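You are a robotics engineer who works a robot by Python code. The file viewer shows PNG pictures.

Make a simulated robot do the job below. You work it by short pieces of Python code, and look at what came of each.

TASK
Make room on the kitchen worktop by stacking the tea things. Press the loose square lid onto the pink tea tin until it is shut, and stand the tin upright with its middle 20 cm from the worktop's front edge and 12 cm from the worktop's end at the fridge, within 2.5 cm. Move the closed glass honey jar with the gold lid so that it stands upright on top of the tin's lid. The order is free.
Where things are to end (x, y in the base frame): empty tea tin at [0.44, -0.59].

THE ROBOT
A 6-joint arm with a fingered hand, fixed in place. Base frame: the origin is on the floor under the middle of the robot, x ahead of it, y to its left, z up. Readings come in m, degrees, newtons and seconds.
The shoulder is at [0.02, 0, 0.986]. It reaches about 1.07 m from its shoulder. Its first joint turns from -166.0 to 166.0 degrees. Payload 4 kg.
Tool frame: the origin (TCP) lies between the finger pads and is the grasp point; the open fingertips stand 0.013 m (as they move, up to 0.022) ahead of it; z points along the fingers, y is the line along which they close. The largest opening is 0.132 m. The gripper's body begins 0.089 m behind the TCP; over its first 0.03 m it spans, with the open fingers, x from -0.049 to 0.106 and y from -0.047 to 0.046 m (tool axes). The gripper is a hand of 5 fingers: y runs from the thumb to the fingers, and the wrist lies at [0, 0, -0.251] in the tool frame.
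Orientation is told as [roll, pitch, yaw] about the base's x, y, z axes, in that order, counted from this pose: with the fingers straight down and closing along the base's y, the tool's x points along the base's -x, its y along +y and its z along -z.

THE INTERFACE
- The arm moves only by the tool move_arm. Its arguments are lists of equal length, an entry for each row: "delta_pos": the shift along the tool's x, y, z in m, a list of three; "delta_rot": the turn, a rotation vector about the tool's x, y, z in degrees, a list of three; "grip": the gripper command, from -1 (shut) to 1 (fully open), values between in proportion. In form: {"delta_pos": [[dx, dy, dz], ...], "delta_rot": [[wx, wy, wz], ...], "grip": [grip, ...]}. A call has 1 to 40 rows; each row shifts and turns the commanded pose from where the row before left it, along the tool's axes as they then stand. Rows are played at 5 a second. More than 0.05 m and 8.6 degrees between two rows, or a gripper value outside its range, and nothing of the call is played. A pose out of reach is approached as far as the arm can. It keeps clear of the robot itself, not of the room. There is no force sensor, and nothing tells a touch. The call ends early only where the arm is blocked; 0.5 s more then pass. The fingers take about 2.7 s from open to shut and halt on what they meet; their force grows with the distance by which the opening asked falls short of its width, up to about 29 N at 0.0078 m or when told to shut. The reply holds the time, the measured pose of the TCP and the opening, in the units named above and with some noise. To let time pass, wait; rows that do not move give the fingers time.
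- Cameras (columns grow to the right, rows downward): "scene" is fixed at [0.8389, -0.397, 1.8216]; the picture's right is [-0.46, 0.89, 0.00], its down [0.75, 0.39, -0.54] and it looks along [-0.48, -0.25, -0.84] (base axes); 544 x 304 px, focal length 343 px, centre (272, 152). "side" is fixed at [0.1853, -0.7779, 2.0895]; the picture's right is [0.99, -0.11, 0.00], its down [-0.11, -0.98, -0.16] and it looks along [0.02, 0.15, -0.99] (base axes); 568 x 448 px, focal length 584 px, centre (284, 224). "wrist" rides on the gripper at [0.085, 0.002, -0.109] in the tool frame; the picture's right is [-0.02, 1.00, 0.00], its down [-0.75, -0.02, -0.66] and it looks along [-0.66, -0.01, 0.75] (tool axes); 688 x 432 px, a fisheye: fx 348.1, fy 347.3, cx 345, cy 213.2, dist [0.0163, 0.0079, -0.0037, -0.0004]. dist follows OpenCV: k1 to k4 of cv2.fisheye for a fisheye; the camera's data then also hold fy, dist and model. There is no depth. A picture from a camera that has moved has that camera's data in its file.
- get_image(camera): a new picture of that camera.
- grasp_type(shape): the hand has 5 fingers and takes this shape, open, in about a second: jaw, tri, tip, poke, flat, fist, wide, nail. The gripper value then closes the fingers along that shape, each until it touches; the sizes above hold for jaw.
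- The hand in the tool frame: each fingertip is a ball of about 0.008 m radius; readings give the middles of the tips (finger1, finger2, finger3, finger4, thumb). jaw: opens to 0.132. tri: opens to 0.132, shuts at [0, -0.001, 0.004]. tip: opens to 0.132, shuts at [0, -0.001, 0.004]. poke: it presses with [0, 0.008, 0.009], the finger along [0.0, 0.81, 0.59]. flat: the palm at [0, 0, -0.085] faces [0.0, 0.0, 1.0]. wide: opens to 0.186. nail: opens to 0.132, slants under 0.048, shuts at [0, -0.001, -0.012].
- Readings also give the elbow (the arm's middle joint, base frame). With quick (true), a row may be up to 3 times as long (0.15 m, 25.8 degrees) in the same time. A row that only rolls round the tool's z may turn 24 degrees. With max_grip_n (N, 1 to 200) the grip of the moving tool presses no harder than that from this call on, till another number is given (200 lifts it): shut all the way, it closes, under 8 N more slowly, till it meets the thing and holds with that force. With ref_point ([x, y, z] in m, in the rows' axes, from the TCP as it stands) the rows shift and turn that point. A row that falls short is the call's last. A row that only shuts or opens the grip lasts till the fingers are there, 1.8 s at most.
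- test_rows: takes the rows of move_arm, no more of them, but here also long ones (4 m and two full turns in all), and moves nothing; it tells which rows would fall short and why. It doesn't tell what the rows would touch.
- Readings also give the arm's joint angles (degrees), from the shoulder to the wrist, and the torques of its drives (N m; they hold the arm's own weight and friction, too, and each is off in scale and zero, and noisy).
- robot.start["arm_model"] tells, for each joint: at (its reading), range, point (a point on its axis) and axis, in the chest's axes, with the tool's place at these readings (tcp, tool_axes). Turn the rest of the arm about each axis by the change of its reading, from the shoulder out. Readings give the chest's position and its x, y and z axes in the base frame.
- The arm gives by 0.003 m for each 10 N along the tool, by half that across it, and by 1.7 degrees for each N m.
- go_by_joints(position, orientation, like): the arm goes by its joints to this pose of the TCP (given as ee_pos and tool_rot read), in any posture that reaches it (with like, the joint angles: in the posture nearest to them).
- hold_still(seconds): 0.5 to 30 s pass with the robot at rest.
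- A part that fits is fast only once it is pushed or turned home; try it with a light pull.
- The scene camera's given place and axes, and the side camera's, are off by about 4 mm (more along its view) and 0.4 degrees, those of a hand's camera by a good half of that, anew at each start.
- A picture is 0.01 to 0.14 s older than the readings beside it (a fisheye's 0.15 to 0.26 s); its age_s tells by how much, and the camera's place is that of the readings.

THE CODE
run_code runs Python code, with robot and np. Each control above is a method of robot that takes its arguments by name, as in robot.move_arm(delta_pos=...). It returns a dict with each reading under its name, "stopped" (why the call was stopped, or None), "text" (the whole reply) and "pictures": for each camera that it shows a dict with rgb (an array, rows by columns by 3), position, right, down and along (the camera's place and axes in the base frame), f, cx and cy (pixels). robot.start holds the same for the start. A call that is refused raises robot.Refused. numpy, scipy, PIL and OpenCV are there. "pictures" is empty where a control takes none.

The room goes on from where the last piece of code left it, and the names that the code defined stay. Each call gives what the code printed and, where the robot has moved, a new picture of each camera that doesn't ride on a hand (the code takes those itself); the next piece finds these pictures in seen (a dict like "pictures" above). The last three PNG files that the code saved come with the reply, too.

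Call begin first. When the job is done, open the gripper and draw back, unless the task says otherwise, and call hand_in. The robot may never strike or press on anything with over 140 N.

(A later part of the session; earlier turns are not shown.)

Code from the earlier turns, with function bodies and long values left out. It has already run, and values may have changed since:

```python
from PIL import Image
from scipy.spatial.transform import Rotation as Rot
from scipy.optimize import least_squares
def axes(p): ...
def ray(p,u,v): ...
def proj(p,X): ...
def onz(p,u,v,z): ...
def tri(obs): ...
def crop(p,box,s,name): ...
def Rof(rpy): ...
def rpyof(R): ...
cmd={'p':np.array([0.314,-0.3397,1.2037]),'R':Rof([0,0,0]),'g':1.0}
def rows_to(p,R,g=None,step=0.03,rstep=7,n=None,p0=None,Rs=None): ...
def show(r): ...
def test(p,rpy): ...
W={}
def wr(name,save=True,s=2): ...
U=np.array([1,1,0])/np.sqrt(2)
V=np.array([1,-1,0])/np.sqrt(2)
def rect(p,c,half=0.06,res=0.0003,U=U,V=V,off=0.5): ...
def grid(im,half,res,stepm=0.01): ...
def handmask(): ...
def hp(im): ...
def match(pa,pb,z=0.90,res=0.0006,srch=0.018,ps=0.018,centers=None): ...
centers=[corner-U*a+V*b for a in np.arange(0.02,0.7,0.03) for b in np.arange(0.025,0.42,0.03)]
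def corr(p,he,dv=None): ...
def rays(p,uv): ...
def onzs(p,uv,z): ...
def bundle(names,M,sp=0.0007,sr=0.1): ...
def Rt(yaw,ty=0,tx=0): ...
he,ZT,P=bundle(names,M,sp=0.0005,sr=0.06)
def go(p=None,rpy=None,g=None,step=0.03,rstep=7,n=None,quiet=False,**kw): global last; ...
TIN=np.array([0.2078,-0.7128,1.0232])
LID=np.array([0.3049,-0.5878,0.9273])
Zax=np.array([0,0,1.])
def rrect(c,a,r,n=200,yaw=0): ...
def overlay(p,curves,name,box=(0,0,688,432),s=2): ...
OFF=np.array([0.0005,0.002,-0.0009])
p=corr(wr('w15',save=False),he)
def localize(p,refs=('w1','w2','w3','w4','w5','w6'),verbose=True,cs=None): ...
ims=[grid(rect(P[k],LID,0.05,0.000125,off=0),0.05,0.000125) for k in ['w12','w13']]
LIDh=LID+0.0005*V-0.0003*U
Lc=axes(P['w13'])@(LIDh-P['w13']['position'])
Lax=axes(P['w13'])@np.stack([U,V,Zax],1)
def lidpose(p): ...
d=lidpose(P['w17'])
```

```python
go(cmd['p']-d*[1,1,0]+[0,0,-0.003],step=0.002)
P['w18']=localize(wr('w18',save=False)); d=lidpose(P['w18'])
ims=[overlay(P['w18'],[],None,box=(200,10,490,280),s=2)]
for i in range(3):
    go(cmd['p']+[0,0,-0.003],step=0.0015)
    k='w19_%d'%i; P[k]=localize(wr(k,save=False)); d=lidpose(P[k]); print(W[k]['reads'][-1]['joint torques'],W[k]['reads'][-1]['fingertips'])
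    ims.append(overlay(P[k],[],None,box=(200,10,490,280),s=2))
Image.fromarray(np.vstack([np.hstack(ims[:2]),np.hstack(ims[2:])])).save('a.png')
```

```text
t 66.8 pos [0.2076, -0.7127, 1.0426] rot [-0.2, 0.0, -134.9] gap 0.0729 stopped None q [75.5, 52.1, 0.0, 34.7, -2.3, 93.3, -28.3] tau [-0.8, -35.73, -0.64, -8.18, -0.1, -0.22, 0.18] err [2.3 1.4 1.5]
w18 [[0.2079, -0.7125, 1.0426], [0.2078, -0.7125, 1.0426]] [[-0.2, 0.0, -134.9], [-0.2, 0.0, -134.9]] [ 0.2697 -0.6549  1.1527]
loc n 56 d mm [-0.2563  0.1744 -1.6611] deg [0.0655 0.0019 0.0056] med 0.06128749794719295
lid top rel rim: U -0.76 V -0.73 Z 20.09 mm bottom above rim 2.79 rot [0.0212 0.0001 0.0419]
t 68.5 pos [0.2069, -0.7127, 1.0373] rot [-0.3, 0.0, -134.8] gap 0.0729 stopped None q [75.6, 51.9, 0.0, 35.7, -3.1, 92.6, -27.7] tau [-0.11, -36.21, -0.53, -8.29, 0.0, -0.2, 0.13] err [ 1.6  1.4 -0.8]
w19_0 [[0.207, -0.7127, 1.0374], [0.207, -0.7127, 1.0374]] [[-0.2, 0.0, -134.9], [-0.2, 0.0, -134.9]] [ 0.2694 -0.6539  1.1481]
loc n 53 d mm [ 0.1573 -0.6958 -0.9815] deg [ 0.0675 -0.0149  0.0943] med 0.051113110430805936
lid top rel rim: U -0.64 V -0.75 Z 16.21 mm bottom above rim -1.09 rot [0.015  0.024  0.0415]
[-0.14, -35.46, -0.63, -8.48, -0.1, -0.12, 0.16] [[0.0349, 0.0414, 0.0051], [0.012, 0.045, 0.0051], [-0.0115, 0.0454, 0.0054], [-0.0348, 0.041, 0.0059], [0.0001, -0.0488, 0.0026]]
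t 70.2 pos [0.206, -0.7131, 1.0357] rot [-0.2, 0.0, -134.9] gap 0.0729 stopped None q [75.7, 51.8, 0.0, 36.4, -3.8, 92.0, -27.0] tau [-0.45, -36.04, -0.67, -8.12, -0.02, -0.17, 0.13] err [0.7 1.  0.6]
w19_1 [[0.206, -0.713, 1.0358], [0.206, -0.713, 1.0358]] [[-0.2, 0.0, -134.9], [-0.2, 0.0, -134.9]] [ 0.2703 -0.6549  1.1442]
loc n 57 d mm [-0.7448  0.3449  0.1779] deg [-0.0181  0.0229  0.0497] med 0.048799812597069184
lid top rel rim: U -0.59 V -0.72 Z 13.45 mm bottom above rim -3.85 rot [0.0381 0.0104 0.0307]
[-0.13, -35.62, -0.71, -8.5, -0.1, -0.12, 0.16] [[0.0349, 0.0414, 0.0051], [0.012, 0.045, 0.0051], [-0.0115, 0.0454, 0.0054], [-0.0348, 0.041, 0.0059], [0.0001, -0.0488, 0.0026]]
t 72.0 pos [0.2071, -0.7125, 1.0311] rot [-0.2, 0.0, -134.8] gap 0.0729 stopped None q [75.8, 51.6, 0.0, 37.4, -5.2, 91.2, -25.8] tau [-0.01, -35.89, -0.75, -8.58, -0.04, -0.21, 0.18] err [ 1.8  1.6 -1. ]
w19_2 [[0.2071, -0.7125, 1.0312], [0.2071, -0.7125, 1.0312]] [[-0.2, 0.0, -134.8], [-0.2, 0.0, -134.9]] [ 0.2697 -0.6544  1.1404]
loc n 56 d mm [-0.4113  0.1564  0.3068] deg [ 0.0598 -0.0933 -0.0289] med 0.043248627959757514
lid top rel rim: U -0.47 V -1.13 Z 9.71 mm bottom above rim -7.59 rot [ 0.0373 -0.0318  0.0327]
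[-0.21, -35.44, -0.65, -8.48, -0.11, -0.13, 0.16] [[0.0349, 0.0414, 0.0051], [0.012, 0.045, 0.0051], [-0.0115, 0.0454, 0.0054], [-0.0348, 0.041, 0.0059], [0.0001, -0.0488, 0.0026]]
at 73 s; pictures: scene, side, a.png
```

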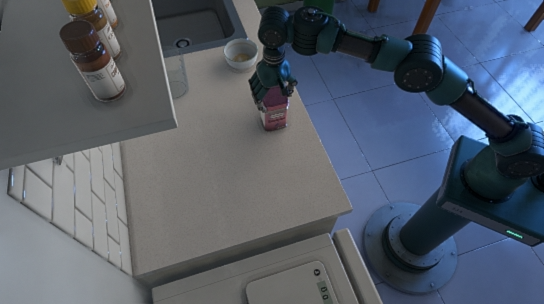

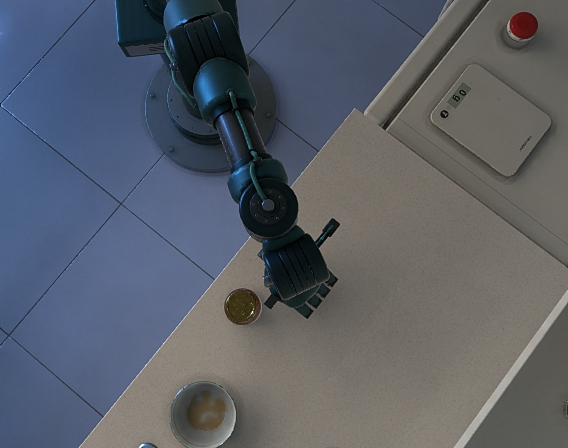

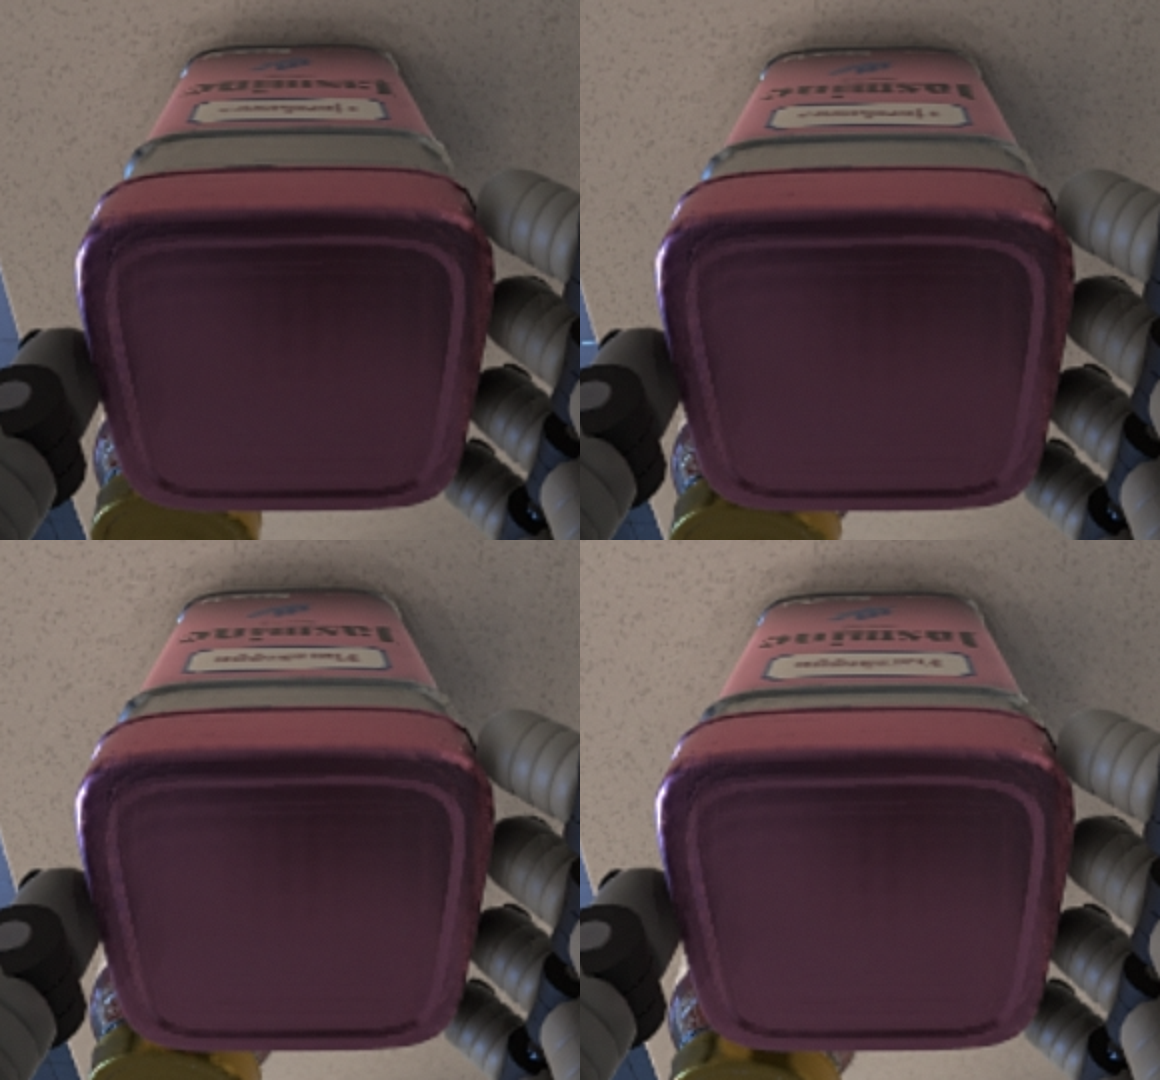

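```python
go(cmd['p']+0.0007*V+0.0003*U,max_grip_n=25)
ims=[]
for i in range(4):
    go(cmd['p']+[0,0,-0.0025],step=0.00125,quiet=True)
    k='w20_%d'%i; P[k]=localize(wr(k,save=False)); d=lidpose(P[k]); print(cmd['p'],W[k]['reads'][-1]['joint torques'],W[k]['reads'][-1]['joint angles'],W[k]['reads'][-1]['fingertips'])
    ims.append(overlay(P[k],[],None,box=(200,10,490,280),s=2))
Image.fromarray(np.vstack([np.hstack(ims[:2]),np.hstack(ims[2:])])).save('a.png')
crop(robot.get_image(camera='scene')['pictures']['scene'],(235,50,315,140),10,'b.png');
```

```text
t 73.7 pos [0.2079, -0.7139, 1.0305] rot [-0.2, 0.0, -134.8] gap 0.072 stopped None q [75.8, 51.9, 0.0, 36.9, -5.3, 91.4, -25.7] tau [0.18, -36.09, -0.71, -8.28, -0.14, -0.21, 0.19] err [ 1.9  0.5 -1.6]
w20_0 [[0.2077, -0.7135, 1.029], [0.2077, -0.7135, 1.0289]] [[-0.2, 0.0, -134.9], [-0.2, 0.0, -134.9]] [ 0.2692 -0.6553  1.1387]
loc n 54 d mm [ 0.137   0.5031 -0.5342] deg [-0.0527  0.0353  0.075 ] med 0.04834939878428392
lid top rel rim: U -0.73 V -0.67 Z 7.09 mm bottom above rim -10.21 rot [ 0.061  -0.0846  0.0359]
[ 0.206  -0.7144  1.0296] [-0.05, -35.51, -0.69, -8.48, -0.11, -0.11, 0.18] [75.9, 51.7, 0.0, 37.7, -6.2, 90.8, -24.9] [[0.0349, 0.0414, 0.0051], [0.012, 0.045, 0.0051], [-0.0115, 0.0454, 0.0054], [-0.0348, 0.041, 0.0059], [0.0002, -0.0485, 0.0031]]
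w20_1 [[0.208, -0.7131, 1.0249], [0.208, -0.7131, 1.0249]] [[-0.2, 0.1, -134.8], [-0.2, 0.1, -134.9]] [ 0.269  -0.6565  1.134 ]
loc n 53 d mm [0.7343 1.5836 1.2694] deg [ 0.0764 -0.0009  0.0276] med 0.04567907332517421
lid top rel rim: U -0.58 V -0.37 Z 4.24 mm bottom above rim -13.06 rot [ 0.0325 -0.0576  0.0419]
[ 0.206  -0.7144  1.0271] [-0.16, -35.5, -0.64, -8.54, -0.11, -0.13, 0.17] [76.1, 51.7, 0.0, 38.1, -7.4, 90.4, -23.8] [[0.0349, 0.0414, 0.0051], [0.012, 0.045, 0.0051], [-0.0115, 0.0454, 0.0054], [-0.0348, 0.041, 0.0059], [0.0002, -0.0485, 0.0031]]
w20_2 [[0.2077, -0.7133, 1.0223], [0.2077, -0.7133, 1.0223]] [[-0.2, 0.1, -134.9], [-0.2, 0.1, -134.9]] [ 0.27   -0.6548  1.1323]
loc n 54 d mm [-0.4268 -0.2942  0.5956] deg [ 0.0322 -0.0007  0.1027] med 0.0563252951934639
lid top rel rim: U -0.65 V -0.28 Z 1.72 mm bottom above rim -15.58 rot [ 0.0708 -0.1503  0.0378]
[ 0.206  -0.7144  1.0246] [-0.11, -35.86, -0.66, -8.34, -0.1, -0.12, 0.17] [76.2, 51.7, 0.0, 38.5, -8.0, 90.0, -23.3] [[0.0349, 0.0414, 0.0051], [0.012, 0.045, 0.0051], [-0.0115, 0.0454, 0.0054], [-0.0348, 0.041, 0.0059], [0.0002, -0.0485, 0.0031]]
w20_3 [[0.2078, -0.7134, 1.022], [0.2078, -0.7134, 1.022]] [[-0.3, 0.1, -134.9], [-0.3, 0.1, -134.9]] [ 0.2702 -0.6551  1.1321]
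loc n 58 d mm [-0.4789 -0.2659  0.5483] deg [ 0.0341 -0.0061  0.0985] med 0.047980179070149974
lid top rel rim: U -0.71 V -0.17 Z 1.46 mm bottom above rim -15.84 rot [-0.0128 -0.1654  0.0624]
[ 0.206  -0.7144  1.0221] [-0.13, -34.24, -0.62, -8.2, -0.09, -0.25, 0.14] [76.2, 51.9, 0.0, 38.2, -8.2, 90.2, -23.0] [[0.0349, 0.0414, 0.0051], [0.012, 0.045, 0.0051], [-0.0115, 0.0454, 0.0054], [-0.0348, 0.041, 0.0059], [0.0002, -0.0485, 0.0031]]
at 80 s; pictures: scene, side, a.png, b.png
```

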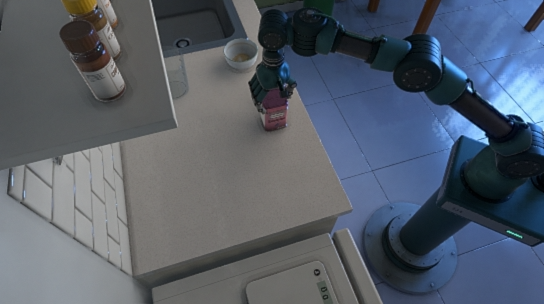

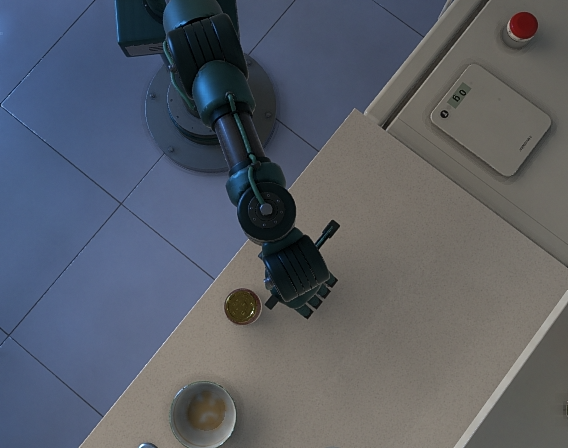

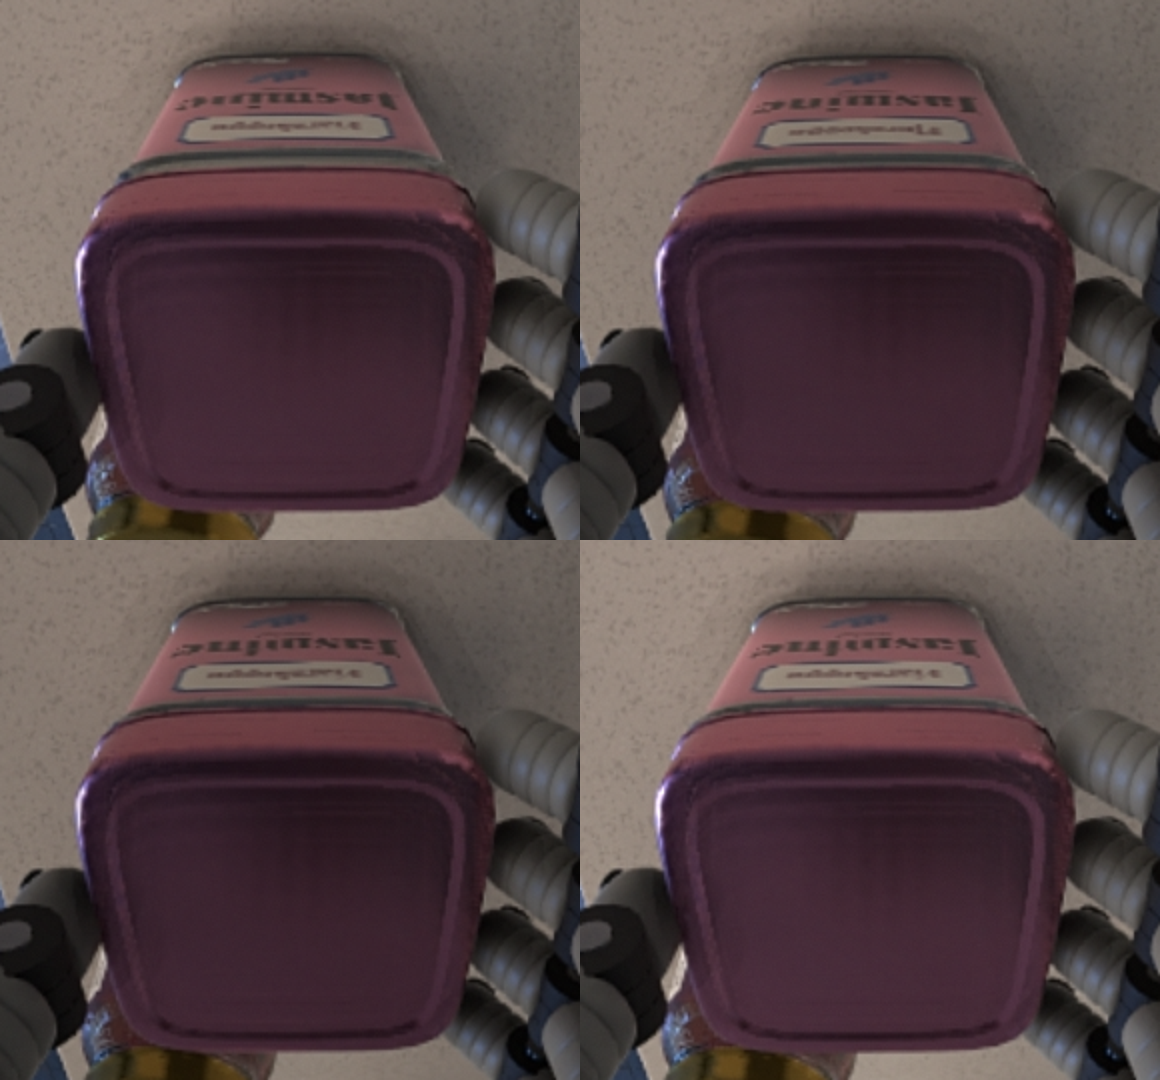

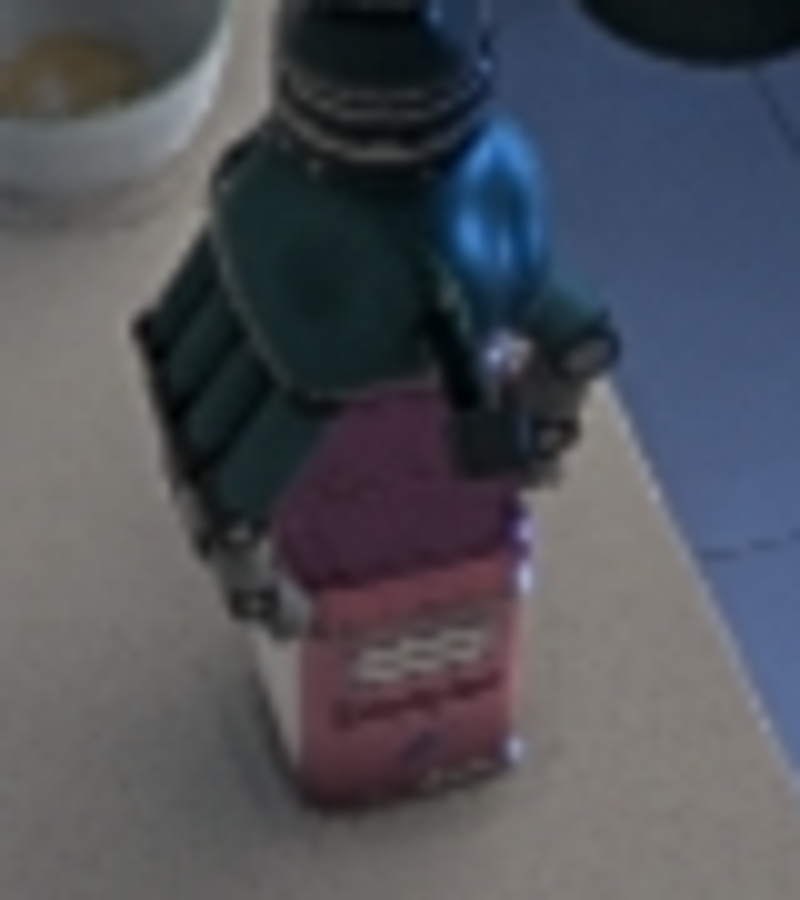

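```python
ims=[]
for i in range(4):
    go(cmd['p']+[0,0,-0.002],step=0.001,quiet=True)
    k='w21_%d'%i; P[k]=localize(wr(k,save=False)); d=lidpose(P[k]); rr=W[k]['reads']; print(cmd['p'],np.mean([x['joint torques'] for x in rr],0),rr[-1]['finger_gap'],rr[-1]['fingertips'])
    ims.append(overlay(P[k],[],None,box=(200,10,490,280),s=2))
    if rr[-1]['joint torques'][1]>-15: break
while len(ims)<4: ims.append(ims[-1]*0)
Image.fromarray(np.vstack([np.hstack(ims[:2]),np.hstack(ims[2:])])).save('a.png')
```

```text
w21_0 [[0.2074, -0.7138, 1.0235], [0.2074, -0.7138, 1.0235]] [[-0.2, 0.2, -134.8], [-0.2, 0.2, -134.8]] [ 0.2695 -0.6545  1.1318]
loc n 56 d mm [-0.2732 -0.1813  0.5344] deg [ 0.0635 -0.0462  0.0972] med 0.05212634310610736
lid top rel rim: U -0.63 V -0.77 Z 1.18 mm bottom above rim -16.12 rot [ 0.018  -0.14   -0.0567]
[ 0.206  -0.7144  1.0201] [ -0.135 -31.25   -0.66   -6.61   -0.07   -0.275   0.17 ] 0.072 [[0.0349, 0.0414, 0.0051], [0.012, 0.045, 0.0051], [-0.0115, 0.0454, 0.0054], [-0.0348, 0.041, 0.0059], [0.0002, -0.0485, 0.0031]]
w21_1 [[0.2074, -0.7138, 1.0234], [0.2074, -0.7138, 1.0234]] [[-0.2, 0.2, -134.8], [-0.2, 0.2, -134.8]] [ 0.2687 -0.6554  1.1318]
loc n 54 d mm [0.5526 0.4663 0.5112] deg [0.0382 0.0136 0.0296] med 0.05199017159725009
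lid top rel rim: U -0.73 V -0.66 Z 1.11 mm bottom above rim -16.19 rot [ 0.018  -0.1688  0.001 ]
[ 0.206  -0.7144  1.0181] [ -0.045 -29.965  -0.645  -5.935  -0.075  -0.335   0.18 ] 0.072 [[0.0349, 0.0414, 0.0051], [0.012, 0.045, 0.0051], [-0.0115, 0.0454, 0.0054], [-0.0348, 0.041, 0.0059], [0.0002, -0.0485, 0.0031]]
w21_2 [[0.2073, -0.7136, 1.0231], [0.2073, -0.7137, 1.0231]] [[-0.1, 0.1, -134.8], [-0.1, 0.1, -134.8]] [ 0.2696 -0.6542  1.1315]
loc n 53 d mm [-0.6324 -0.2202  0.4203] deg [-0.0285 -0.0588  0.0012] med 0.04863176282780834
lid top rel rim: U -0.71 V -0.89 Z 0.83 mm bottom above rim -16.47 rot [ 0.1505 -0.0952 -0.0507]
[ 0.206  -0.7144  1.0161] [  1.15  -25.69   -0.58   -4.03    0.125  -0.19    0.14 ] 0.0719 [[0.0349, 0.0414, 0.0051], [0.012, 0.045, 0.0051], [-0.0115, 0.0454, 0.0054], [-0.0348, 0.041, 0.0059], [0.0002, -0.0485, 0.0031]]
w21_3 [[0.2075, -0.7137, 1.0217], [0.2075, -0.7137, 1.0217]] [[-0.1, 0.0, -134.8], [-0.1, 0.0, -134.8]] [ 0.2678 -0.6542  1.1314]
loc n 53 d mm [1.1182 0.4988 0.1263] deg [-0.0587  0.0026  0.1204] med 0.05945302734911041
lid top rel rim: U -0.44 V -1.27 Z 0.59 mm bottom above rim -16.71 rot [ 0.2548  0.0122 -0.0343]
[ 0.206  -0.7144  1.0141] [  0.98  -22.895  -0.635  -2.21   -0.06   -0.225   0.21 ] 0.0718 [[0.0349, 0.0414, 0.0051], [0.0119, 0.0448, 0.0049], [-0.0123, 0.0456, 0.0049], [-0.0348, 0.041, 0.0059], [0.0002, -0.0485, 0.0031]]
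at 87 s; pictures: scene, side, a.png
```

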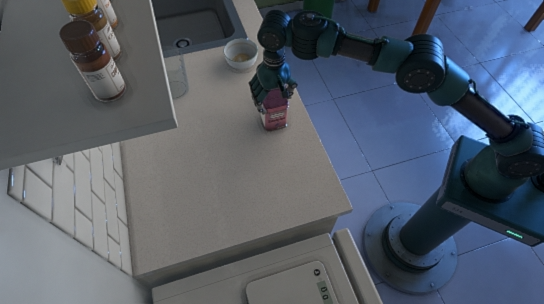

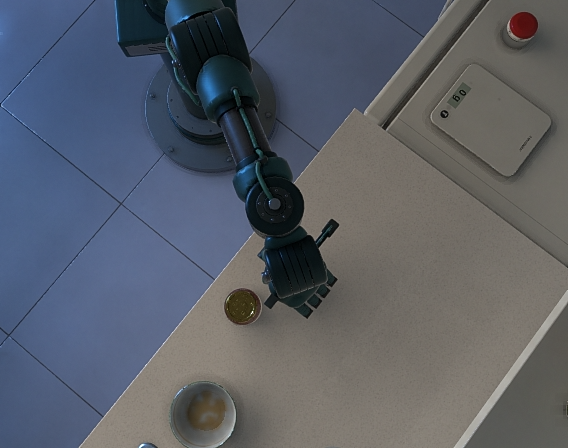

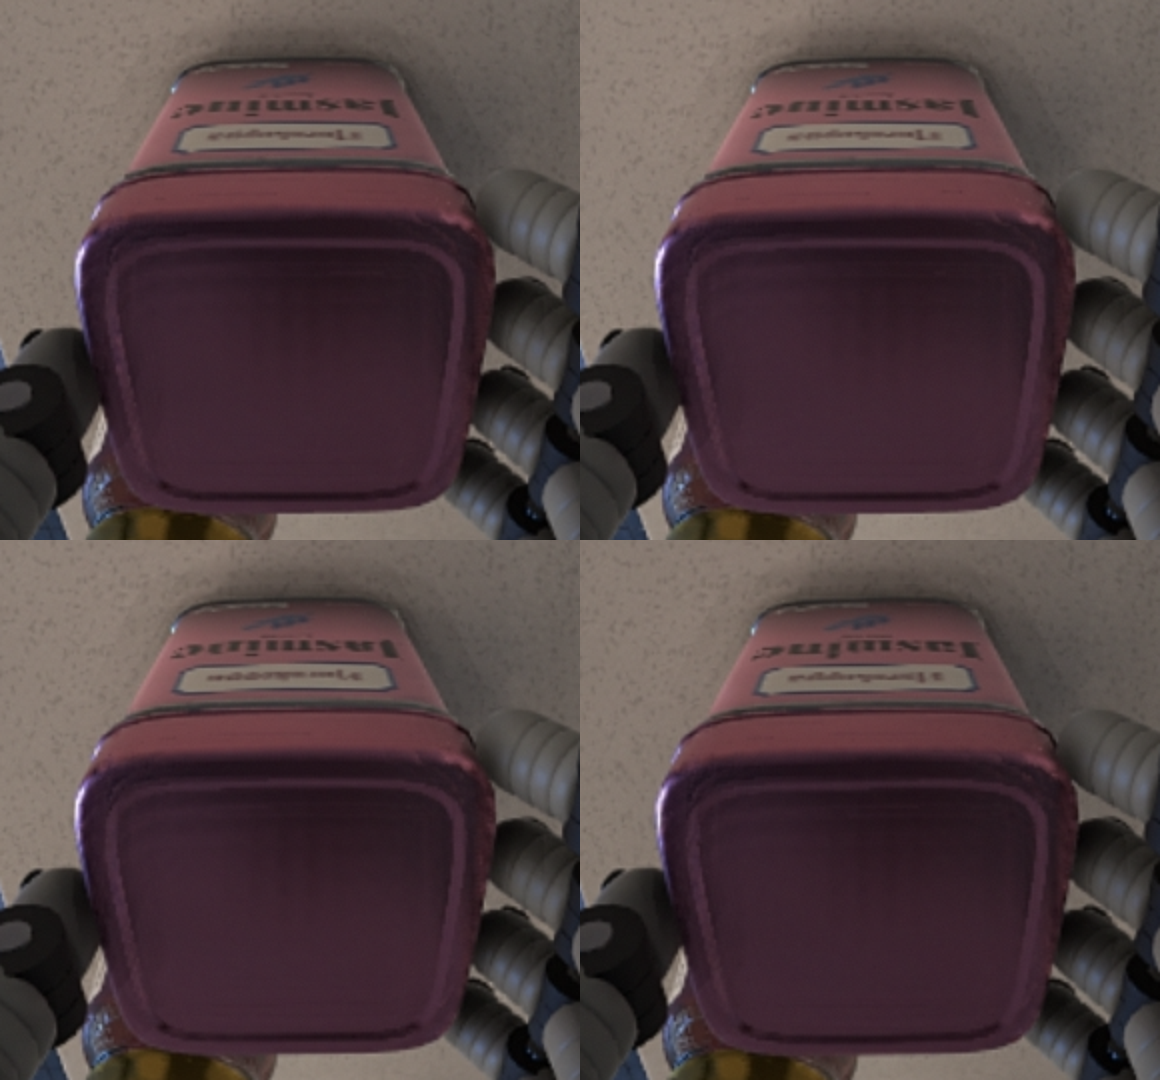

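```python
go([0.206,-0.7144,1.0245],step=0.003)
P['w22']=localize(wr('w22',save=False)); d=lidpose(P['w22'])
go([0.206,-0.7144,1.0325],step=0.002)
P['w23']=localize(wr('w23',save=False)); d=lidpose(P['w23'])
Image.fromarray(np.hstack([overlay(P[k],[],None,box=(200,10,490,280),s=3) for k in ['w22','w23']])).save('a.png')
crop(robot.get_image(camera='scene')['pictures']['scene'],(235,50,315,140),10,'b.png');
```

```text
t 88.3 pos [0.2073, -0.7131, 1.023] rot [-0.3, 0.0, -134.8] gap 0.072 stopped None q [74.8, 51.4, 0.0, 39.1, 4.3, 89.7, -34.2] tau [0.39, -35.53, -0.66, -8.98, -0.1, -0.13, 0.21] err [ 1.3  1.3 -1.5]
w22 [[0.2072, -0.7132, 1.0231], [0.2072, -0.7132, 1.0231]] [[-0.3, 0.0, -134.9], [-0.3, 0.0, -134.9]] [ 0.2685 -0.655   1.1323]
loc n 53 d mm [0.4431 0.166  0.5602] deg [ 0.0623 -0.08    0.0333] med 0.051441988219023044
lid top rel rim: U -1.03 V -0.98 Z 1.78 mm bottom above rim -15.52 rot [ 0.0431 -0.0883  0.056 ]
t 90.6 pos [0.2092, -0.7132, 1.0306] rot [-0.3, 0.0, -134.9] gap 0.072 stopped None q [75.3, 51.9, 0.0, 36.8, -0.6, 91.4, -29.9] tau [-0.06, -37.01, -0.57, -9.39, 0.01, -0.02, 0.1] err [ 3.2  1.2 -1.9]
w23 [[0.2089, -0.7134, 1.0308], [0.2091, -0.7133, 1.0309]] [[-0.3, 0.0, -134.9], [-0.3, 0.0, -134.9]] [ 0.2702 -0.6566  1.1416]
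loc n 56 d mm [-0.4178  0.7888 -0.6909] deg [ 0.0677 -0.0326 -0.0166] med 0.05167342234824554
lid top rel rim: U -1.19 V 0.36 Z 9.88 mm bottom above rim -7.42 rot [ 0.0643 -0.0521  0.0408]
at 92 s; pictures: scene, side, a.png, b.png
```

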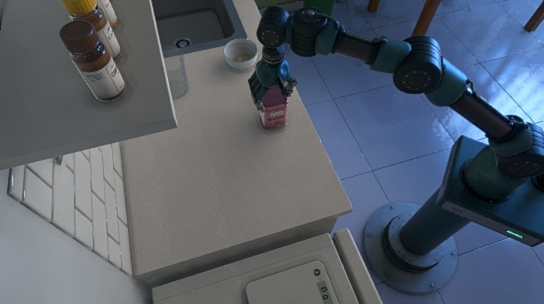

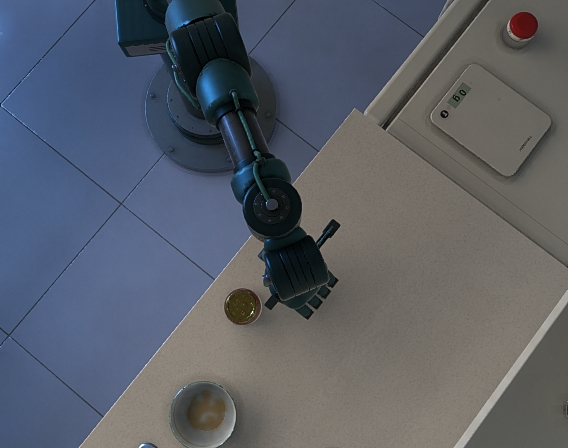

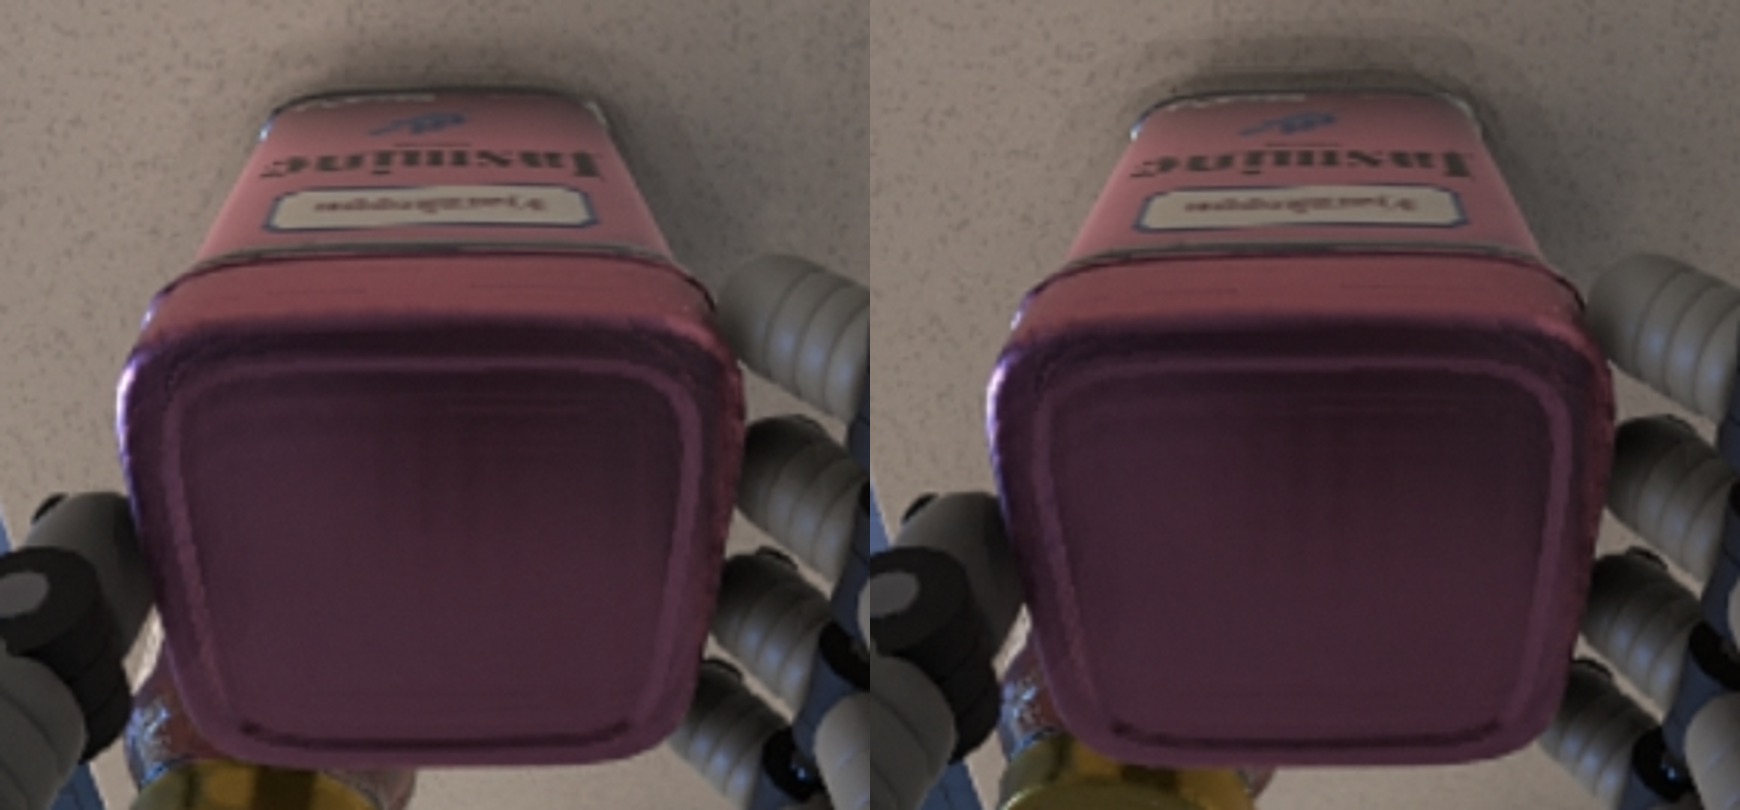

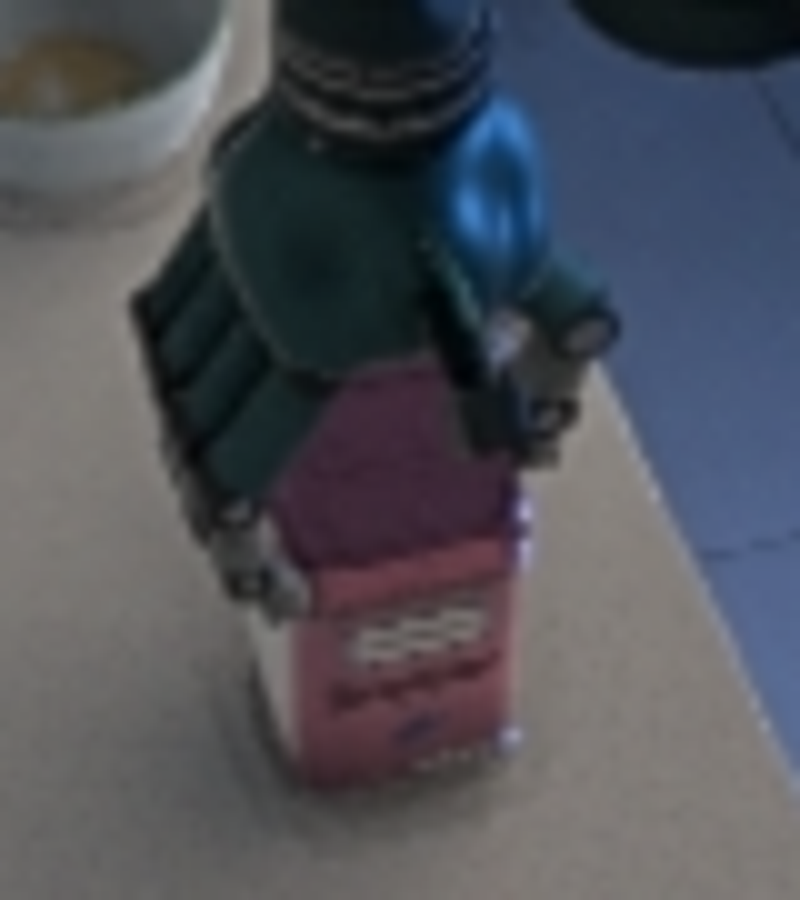

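```python
cn=onz(P['w5'],208/2-0.5,384/2-0.5,ZT); print('corner',cn,'target',cn-0.12*U+0.20*V)
for k,uv in [('w1',(470,255)),('w6',(400,320)),('w11',(300,265))]:
    X=onz(P[k],uv[0]/2-0.5,uv[1]/2-0.5,ZT); print(k,(X-cn)@V)
go([0.206,-0.7144,1.0238],step=0.002)
go(g=0.5); robot.hold_still(seconds=0.5)
go([0.206,-0.7144,0.995],step=0.01)
P['w24']=localize(wr('w24',save=False))
go(g=0.25,max_grip_n=6,quiet=True); go(g=-1,max_grip_n=6,quiet=True); r=robot.hold_still(seconds=0.5); print(r['finger_gap'],r['fingertips'])
go(g=-1,max_grip_n=14); r=robot.hold_still(seconds=0.5); print(r['finger_gap'],r['fingertips'])
P['w25']=localize(wr('w25',save=False))
TT=TIN+[0,0,0.0013]
overlay(P['w24'],[(rrect(TT,0.0378,0.012,100),(0,255,0))],'a.png');overlay(P['w25'],[(rrect(TT,0.0378,0.012,100),(0,255,0))],'b.png');
```

```text
corner [ 0.3819 -0.369   0.9104] target [ 0.4385 -0.5953  0.9104]
w1 -0.0008932070691926031
w6 -0.0017402619470816422
w11 -0.001405990181998995
t 93.3 pos [0.2072, -0.7138, 1.0236] rot [-0.3, 0.0, -134.8] gap 0.0723 stopped None q [75.8, 51.7, 0.0, 38.5, -4.8, 90.1, -26.1] tau [-0.12, -38.17, -0.54, -9.75, -0.13, -0.04, 0.18] err [ 1.2  0.6 -0.2]
t 95.0 pos [0.2072, -0.7136, 1.0241] rot [-0.3, 0.0, -134.9] gap 0.0963 stopped None q [75.8, 51.7, 0.0, 38.4, -5.1, 90.1, -25.9] tau [-0.16, -35.31, -0.69, -8.49, -0.13, -0.12, 0.16] err [1.2 0.8 0.3]
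t 96.6 pos [0.2063, -0.7133, 0.9954] rot [-0.3, -0.1, -134.9] gap 0.0964 stopped None q [75.1, 50.9, 0.0, 44.6, 1.4, 84.7, -31.7] tau [-0.42, -35.73, -0.71, -8.24, -0.04, -0.18, 0.12] err [0.3 1.1 0.4]
w24 [[0.2062, -0.7132, 0.9949], [0.2062, -0.7132, 0.9949]] [[-0.3, -0.1, -134.9], [-0.3, -0.1, -134.9]] [ 0.2684 -0.655   1.1041]
loc n 51 d mm [0.1732 0.5102 0.129 ] deg [-0.094  -0.058   0.0634] med 0.05716711974142063
0.0693 [[0.0347, 0.0391, 0.0053], [0.0119, 0.0434, 0.0045], [-0.0124, 0.0434, 0.0053], [-0.0353, 0.0387, 0.0059], [0.0001, -0.0464, 0.0025]]
t 101.8 pos [0.2064, -0.7135, 0.995] rot [-0.2, -0.1, -134.9] gap 0.0672 stopped None q [75.2, 50.8, 0.0, 44.9, 0.7, 84.3, -31.0] tau [0.52, -35.33, -0.59, -8.34, -0.13, 0.08, 0.18] err [0.4 0.9 0. ]
0.0672 [[0.0347, 0.0391, 0.0053], [0.0119, 0.0434, 0.0045], [-0.0124, 0.0434, 0.0053], [-0.0351, 0.039, 0.0047], [0.0004, -0.0455, 0.0035]]
w25 [[0.2063, -0.7135, 0.9951], [0.2063, -0.7135, 0.9951]] [[-0.2, 0.0, -135.0], [-0.2, 0.0, -135.0]] [ 0.2678 -0.6563  1.1039]
loc n 49 d mm [0.4842 1.5923 0.5321] deg [0.0154 0.0411 0.0625] med 0.053268770777920686
at 103 s; pictures: scene, side, a.png, b.png
```

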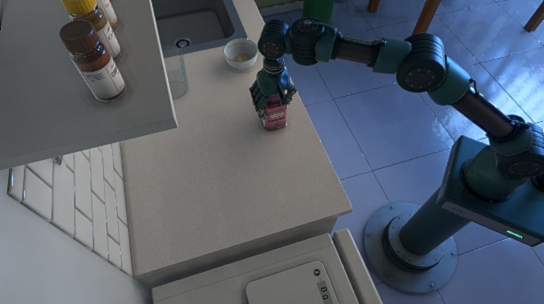

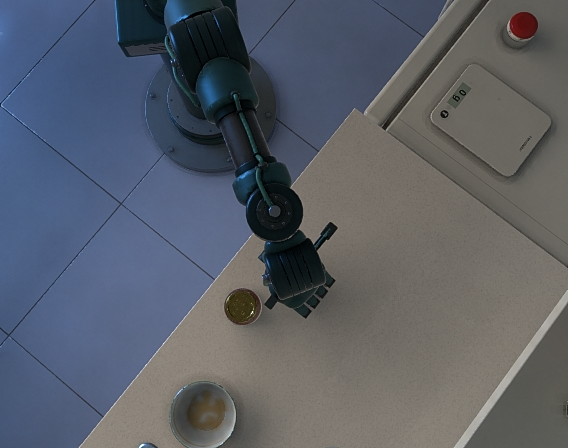

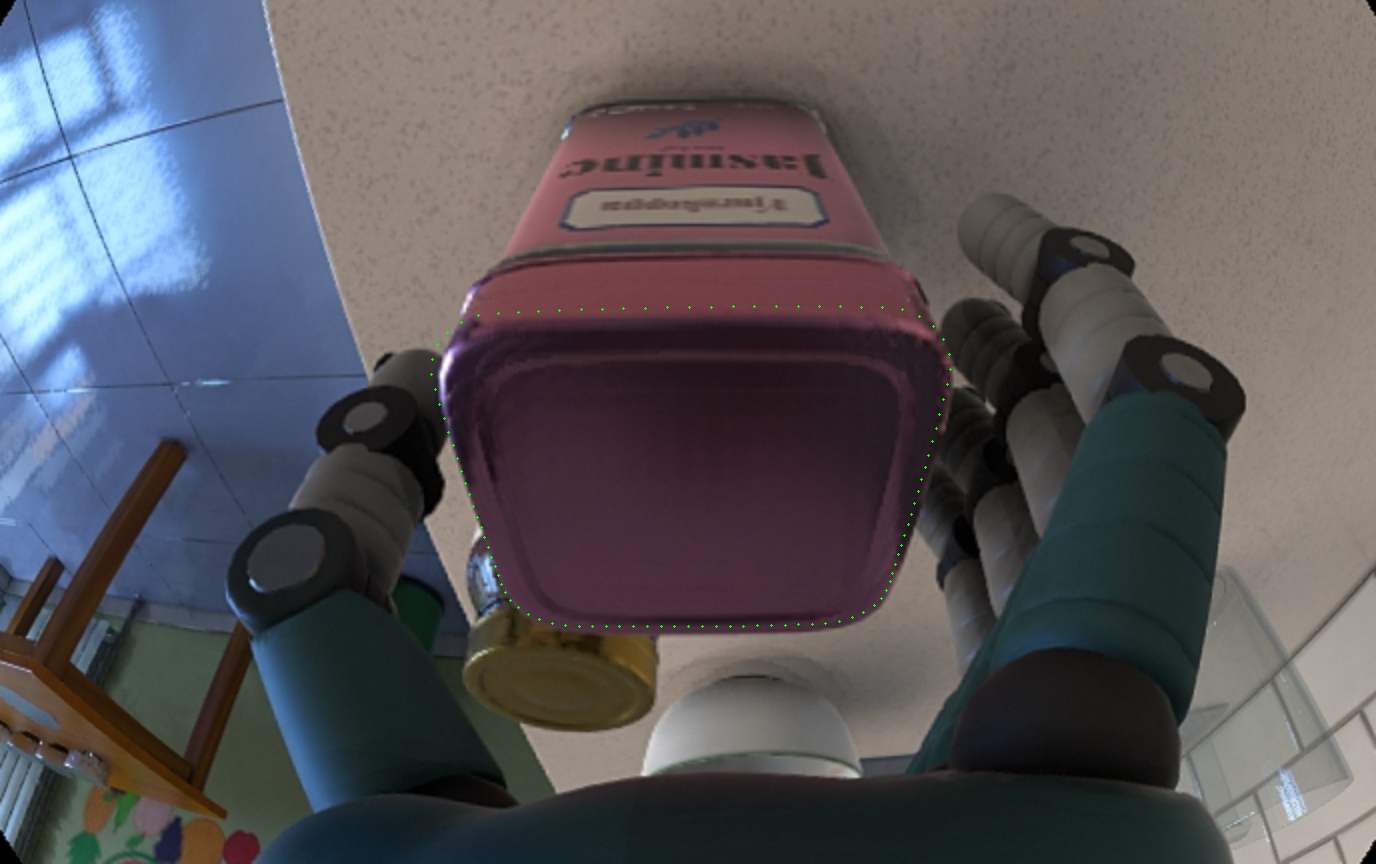

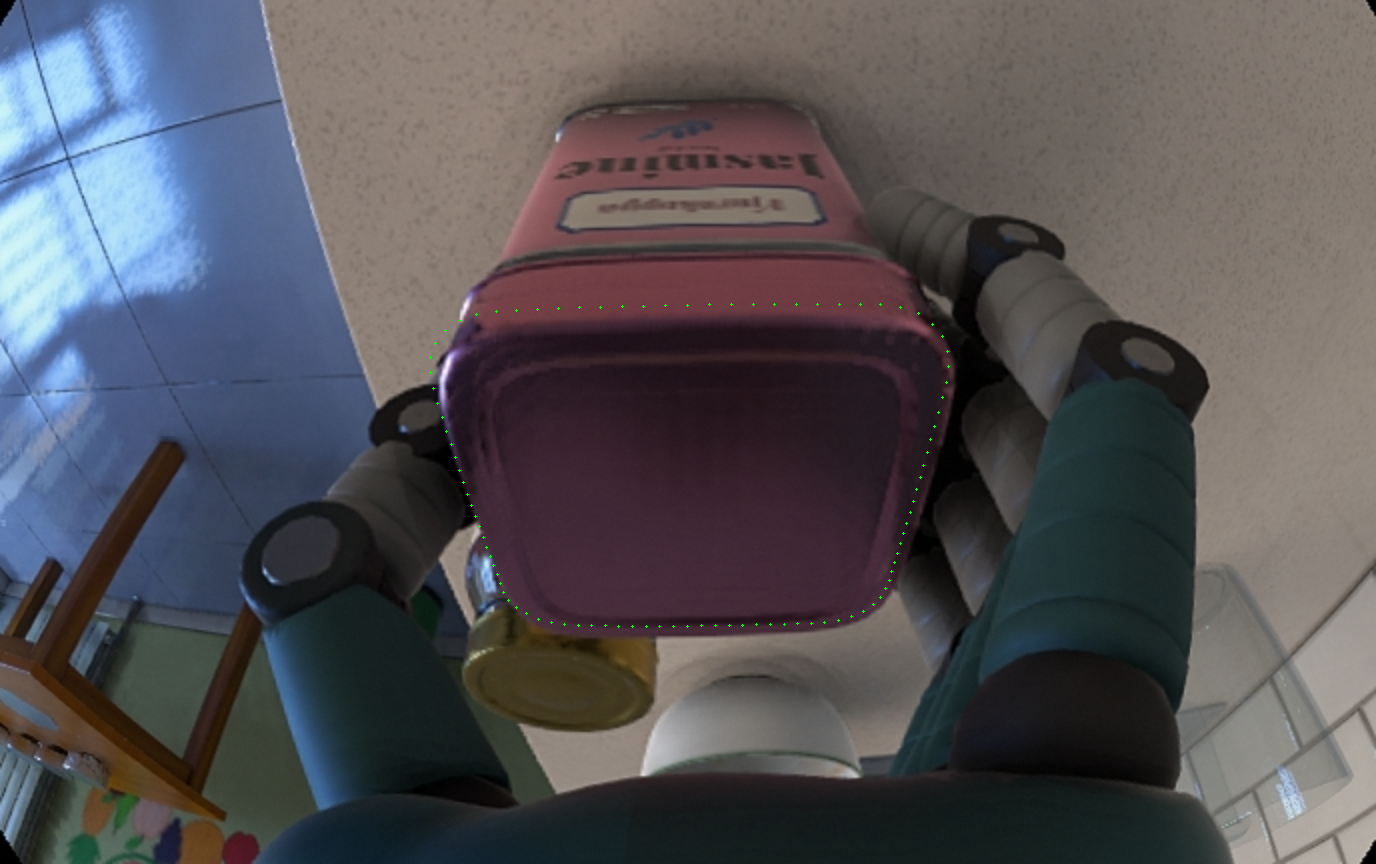

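```python
go(cmd['p']+[0,0,0.03],step=0.008)
go([0.4382,-0.593,1.025],step=0.02)
go([0.4382,-0.593,1.001],step=0.008)
P['w26']=localize(wr('w26',save=True),refs=('w1','w2','w4','w5','w6','w7','w8'))
```

```text
t 104.5 pos [0.2064, -0.7129, 1.0261] rot [-0.3, 0.1, -134.9] gap 0.0672 stopped None q [74.9, 51.3, 0.0, 39.0, 3.6, 89.9, -33.6] tau [-0.22, -36.78, -0.65, -9.47, -0.18, -0.06, 0.21] err [0.4 1.5 1.1]
t 107.8 pos [0.44, -0.5901, 1.0278] rot [-0.3, -0.2, -134.9] gap 0.0672 stopped None q [54.4, 48.6, 0.0, 44.4, 2.3, 87.3, -11.8] tau [0.38, -36.87, -0.65, -9.46, -0.11, -0.12, 0.19] err [1.8 2.9 2.8]
t 108.7 pos [0.4412, -0.5917, 1.0014] rot [-0.3, -0.1, -134.9] gap 0.0672 stopped None q [54.5, 48.5, 0.0, 48.6, 0.6, 83.1, -10.3] tau [0.06, -36.93, -0.62, -9.18, -0.19, -0.19, 0.2] err [3.  1.3 0.4]
w26 [[0.4412, -0.5917, 1.0016], [0.4412, -0.5917, 1.0017]] [[-0.2, -0.1, -134.9], [-0.2, -0.1, -134.9]] [ 0.5005 -0.5344  1.1095]
loc n 47 d mm [1.2792 0.3585 0.7639] deg [-0.0646  0.0041  0.059 ] med 0.06691409713029464
at 110 s; pictures: scene, side, w26.png
```

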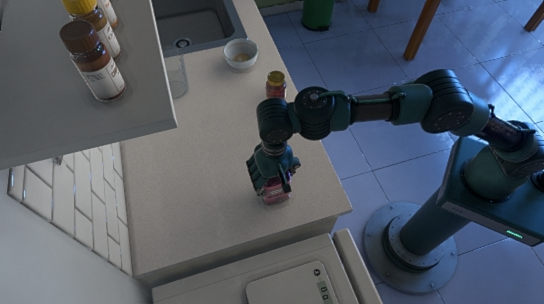

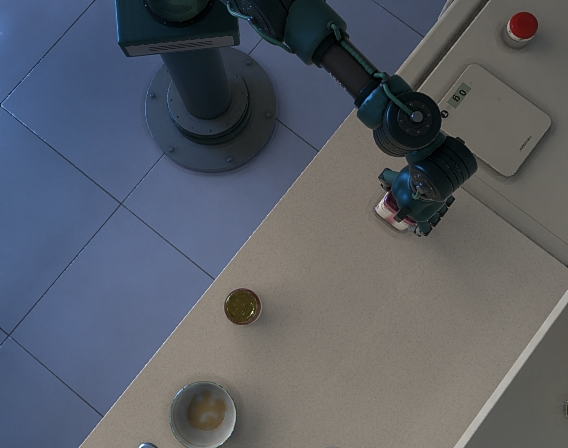

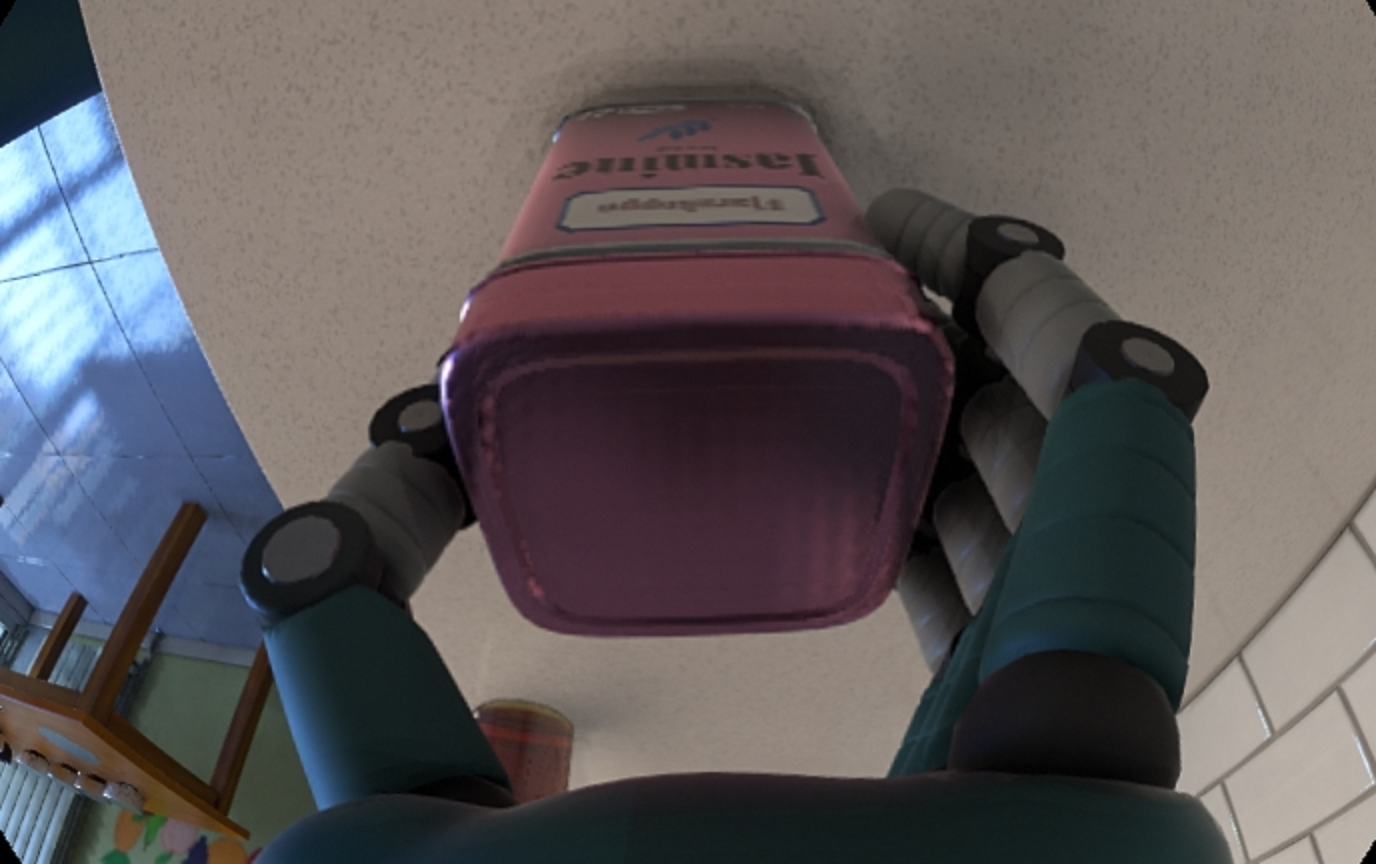

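```python
go([0.4378,-0.593,0.9942],step=0.0017)
robot.hold_still(seconds=0.5)
go(g=0.2,quiet=True); go(g=0.6); robot.hold_still(seconds=0.5)
go([0.4378,-0.593,1.07],step=0.015)
go(g=1,quiet=True)
RF=('w1','w2','w4','w5','w6','w7','w8')
P['w27']=localize(wr('w27',save=False),refs=RF)
go(np.array([0.4378,-0.593,1.07])+0.09*U,step=0.02)
P['w28']=localize(wr('w28',save=True),refs=RF)
T2=np.array([0.439,-0.592,1.0245])
Image.fromarray(np.hstack([grid(rect(P[k],T2,0.06,0.0002,off=0),0.06,0.0002) for k in ['w27','w28']])).save('a.png')
```

```text
t 111.2 pos [0.4394, -0.5918, 0.9949] rot [-0.2, -0.1, -134.8] gap 0.0671 stopped None q [54.6, 48.4, 0.0, 49.7, 0.3, 82.1, -10.1] tau [-0.05, -35.46, -0.71, -8.49, -0.17, -0.31, 0.21] err [1.6 1.2 0.7]
t 114.2 pos [0.4391, -0.5913, 0.9948] rot [-0.2, -0.1, -134.9] gap 0.1043 stopped None q [54.6, 48.5, 0.0, 49.8, 0.5, 82.0, -10.2] tau [-0.17, -34.62, -0.68, -8.61, -0.14, -0.14, 0.17] err [1.3 1.7 0.6]
t 116.3 pos [0.4402, -0.5936, 1.0699] rot [-0.2, -0.1, -134.8] gap 0.1049 stopped None q [54.7, 50.4, 0.0, 33.7, -0.6, 96.1, -9.3] tau [0.1, -34.67, -0.67, -8.47, -0.18, -0.05, 0.22] err [ 2.4 -0.6 -0.1]
w27 [[0.4402, -0.5937, 1.0699], [0.4402, -0.5937, 1.0698]] [[-0.2, -0.1, -134.9], [-0.2, -0.1, -134.9]] [ 0.5016 -0.534   1.1787]
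loc n 141 d mm [ 0.3422 -0.7252  0.8068] deg [-0.1017 -0.0055 -0.0244] med 0.0882297645025363
t 119.7 pos [0.5033, -0.526, 1.0716] rot [-0.2, -0.2, -134.9] gap 0.1313 stopped None q [47.5, 47.0, 0.0, 40.3, -1.4, 92.9, -1.3] tau [-0.88, -33.77, -0.74, -8.77, -0.12, -0.1, 0.17] err [1.9 3.4 1.6]
w28 [[0.5034, -0.526, 1.0717], [0.5033, -0.526, 1.0717]] [[-0.2, -0.1, -134.8], [-0.2, -0.1, -134.8]] [ 0.5649 -0.4677  1.1799]
loc n 69 d mm [-0.0361 -0.1732  1.5095] deg [-0.0241  0.0675 -0.021 ] med 0.06154966600051202
at 121 s; pictures: scene, side, w28.png, a.png
```

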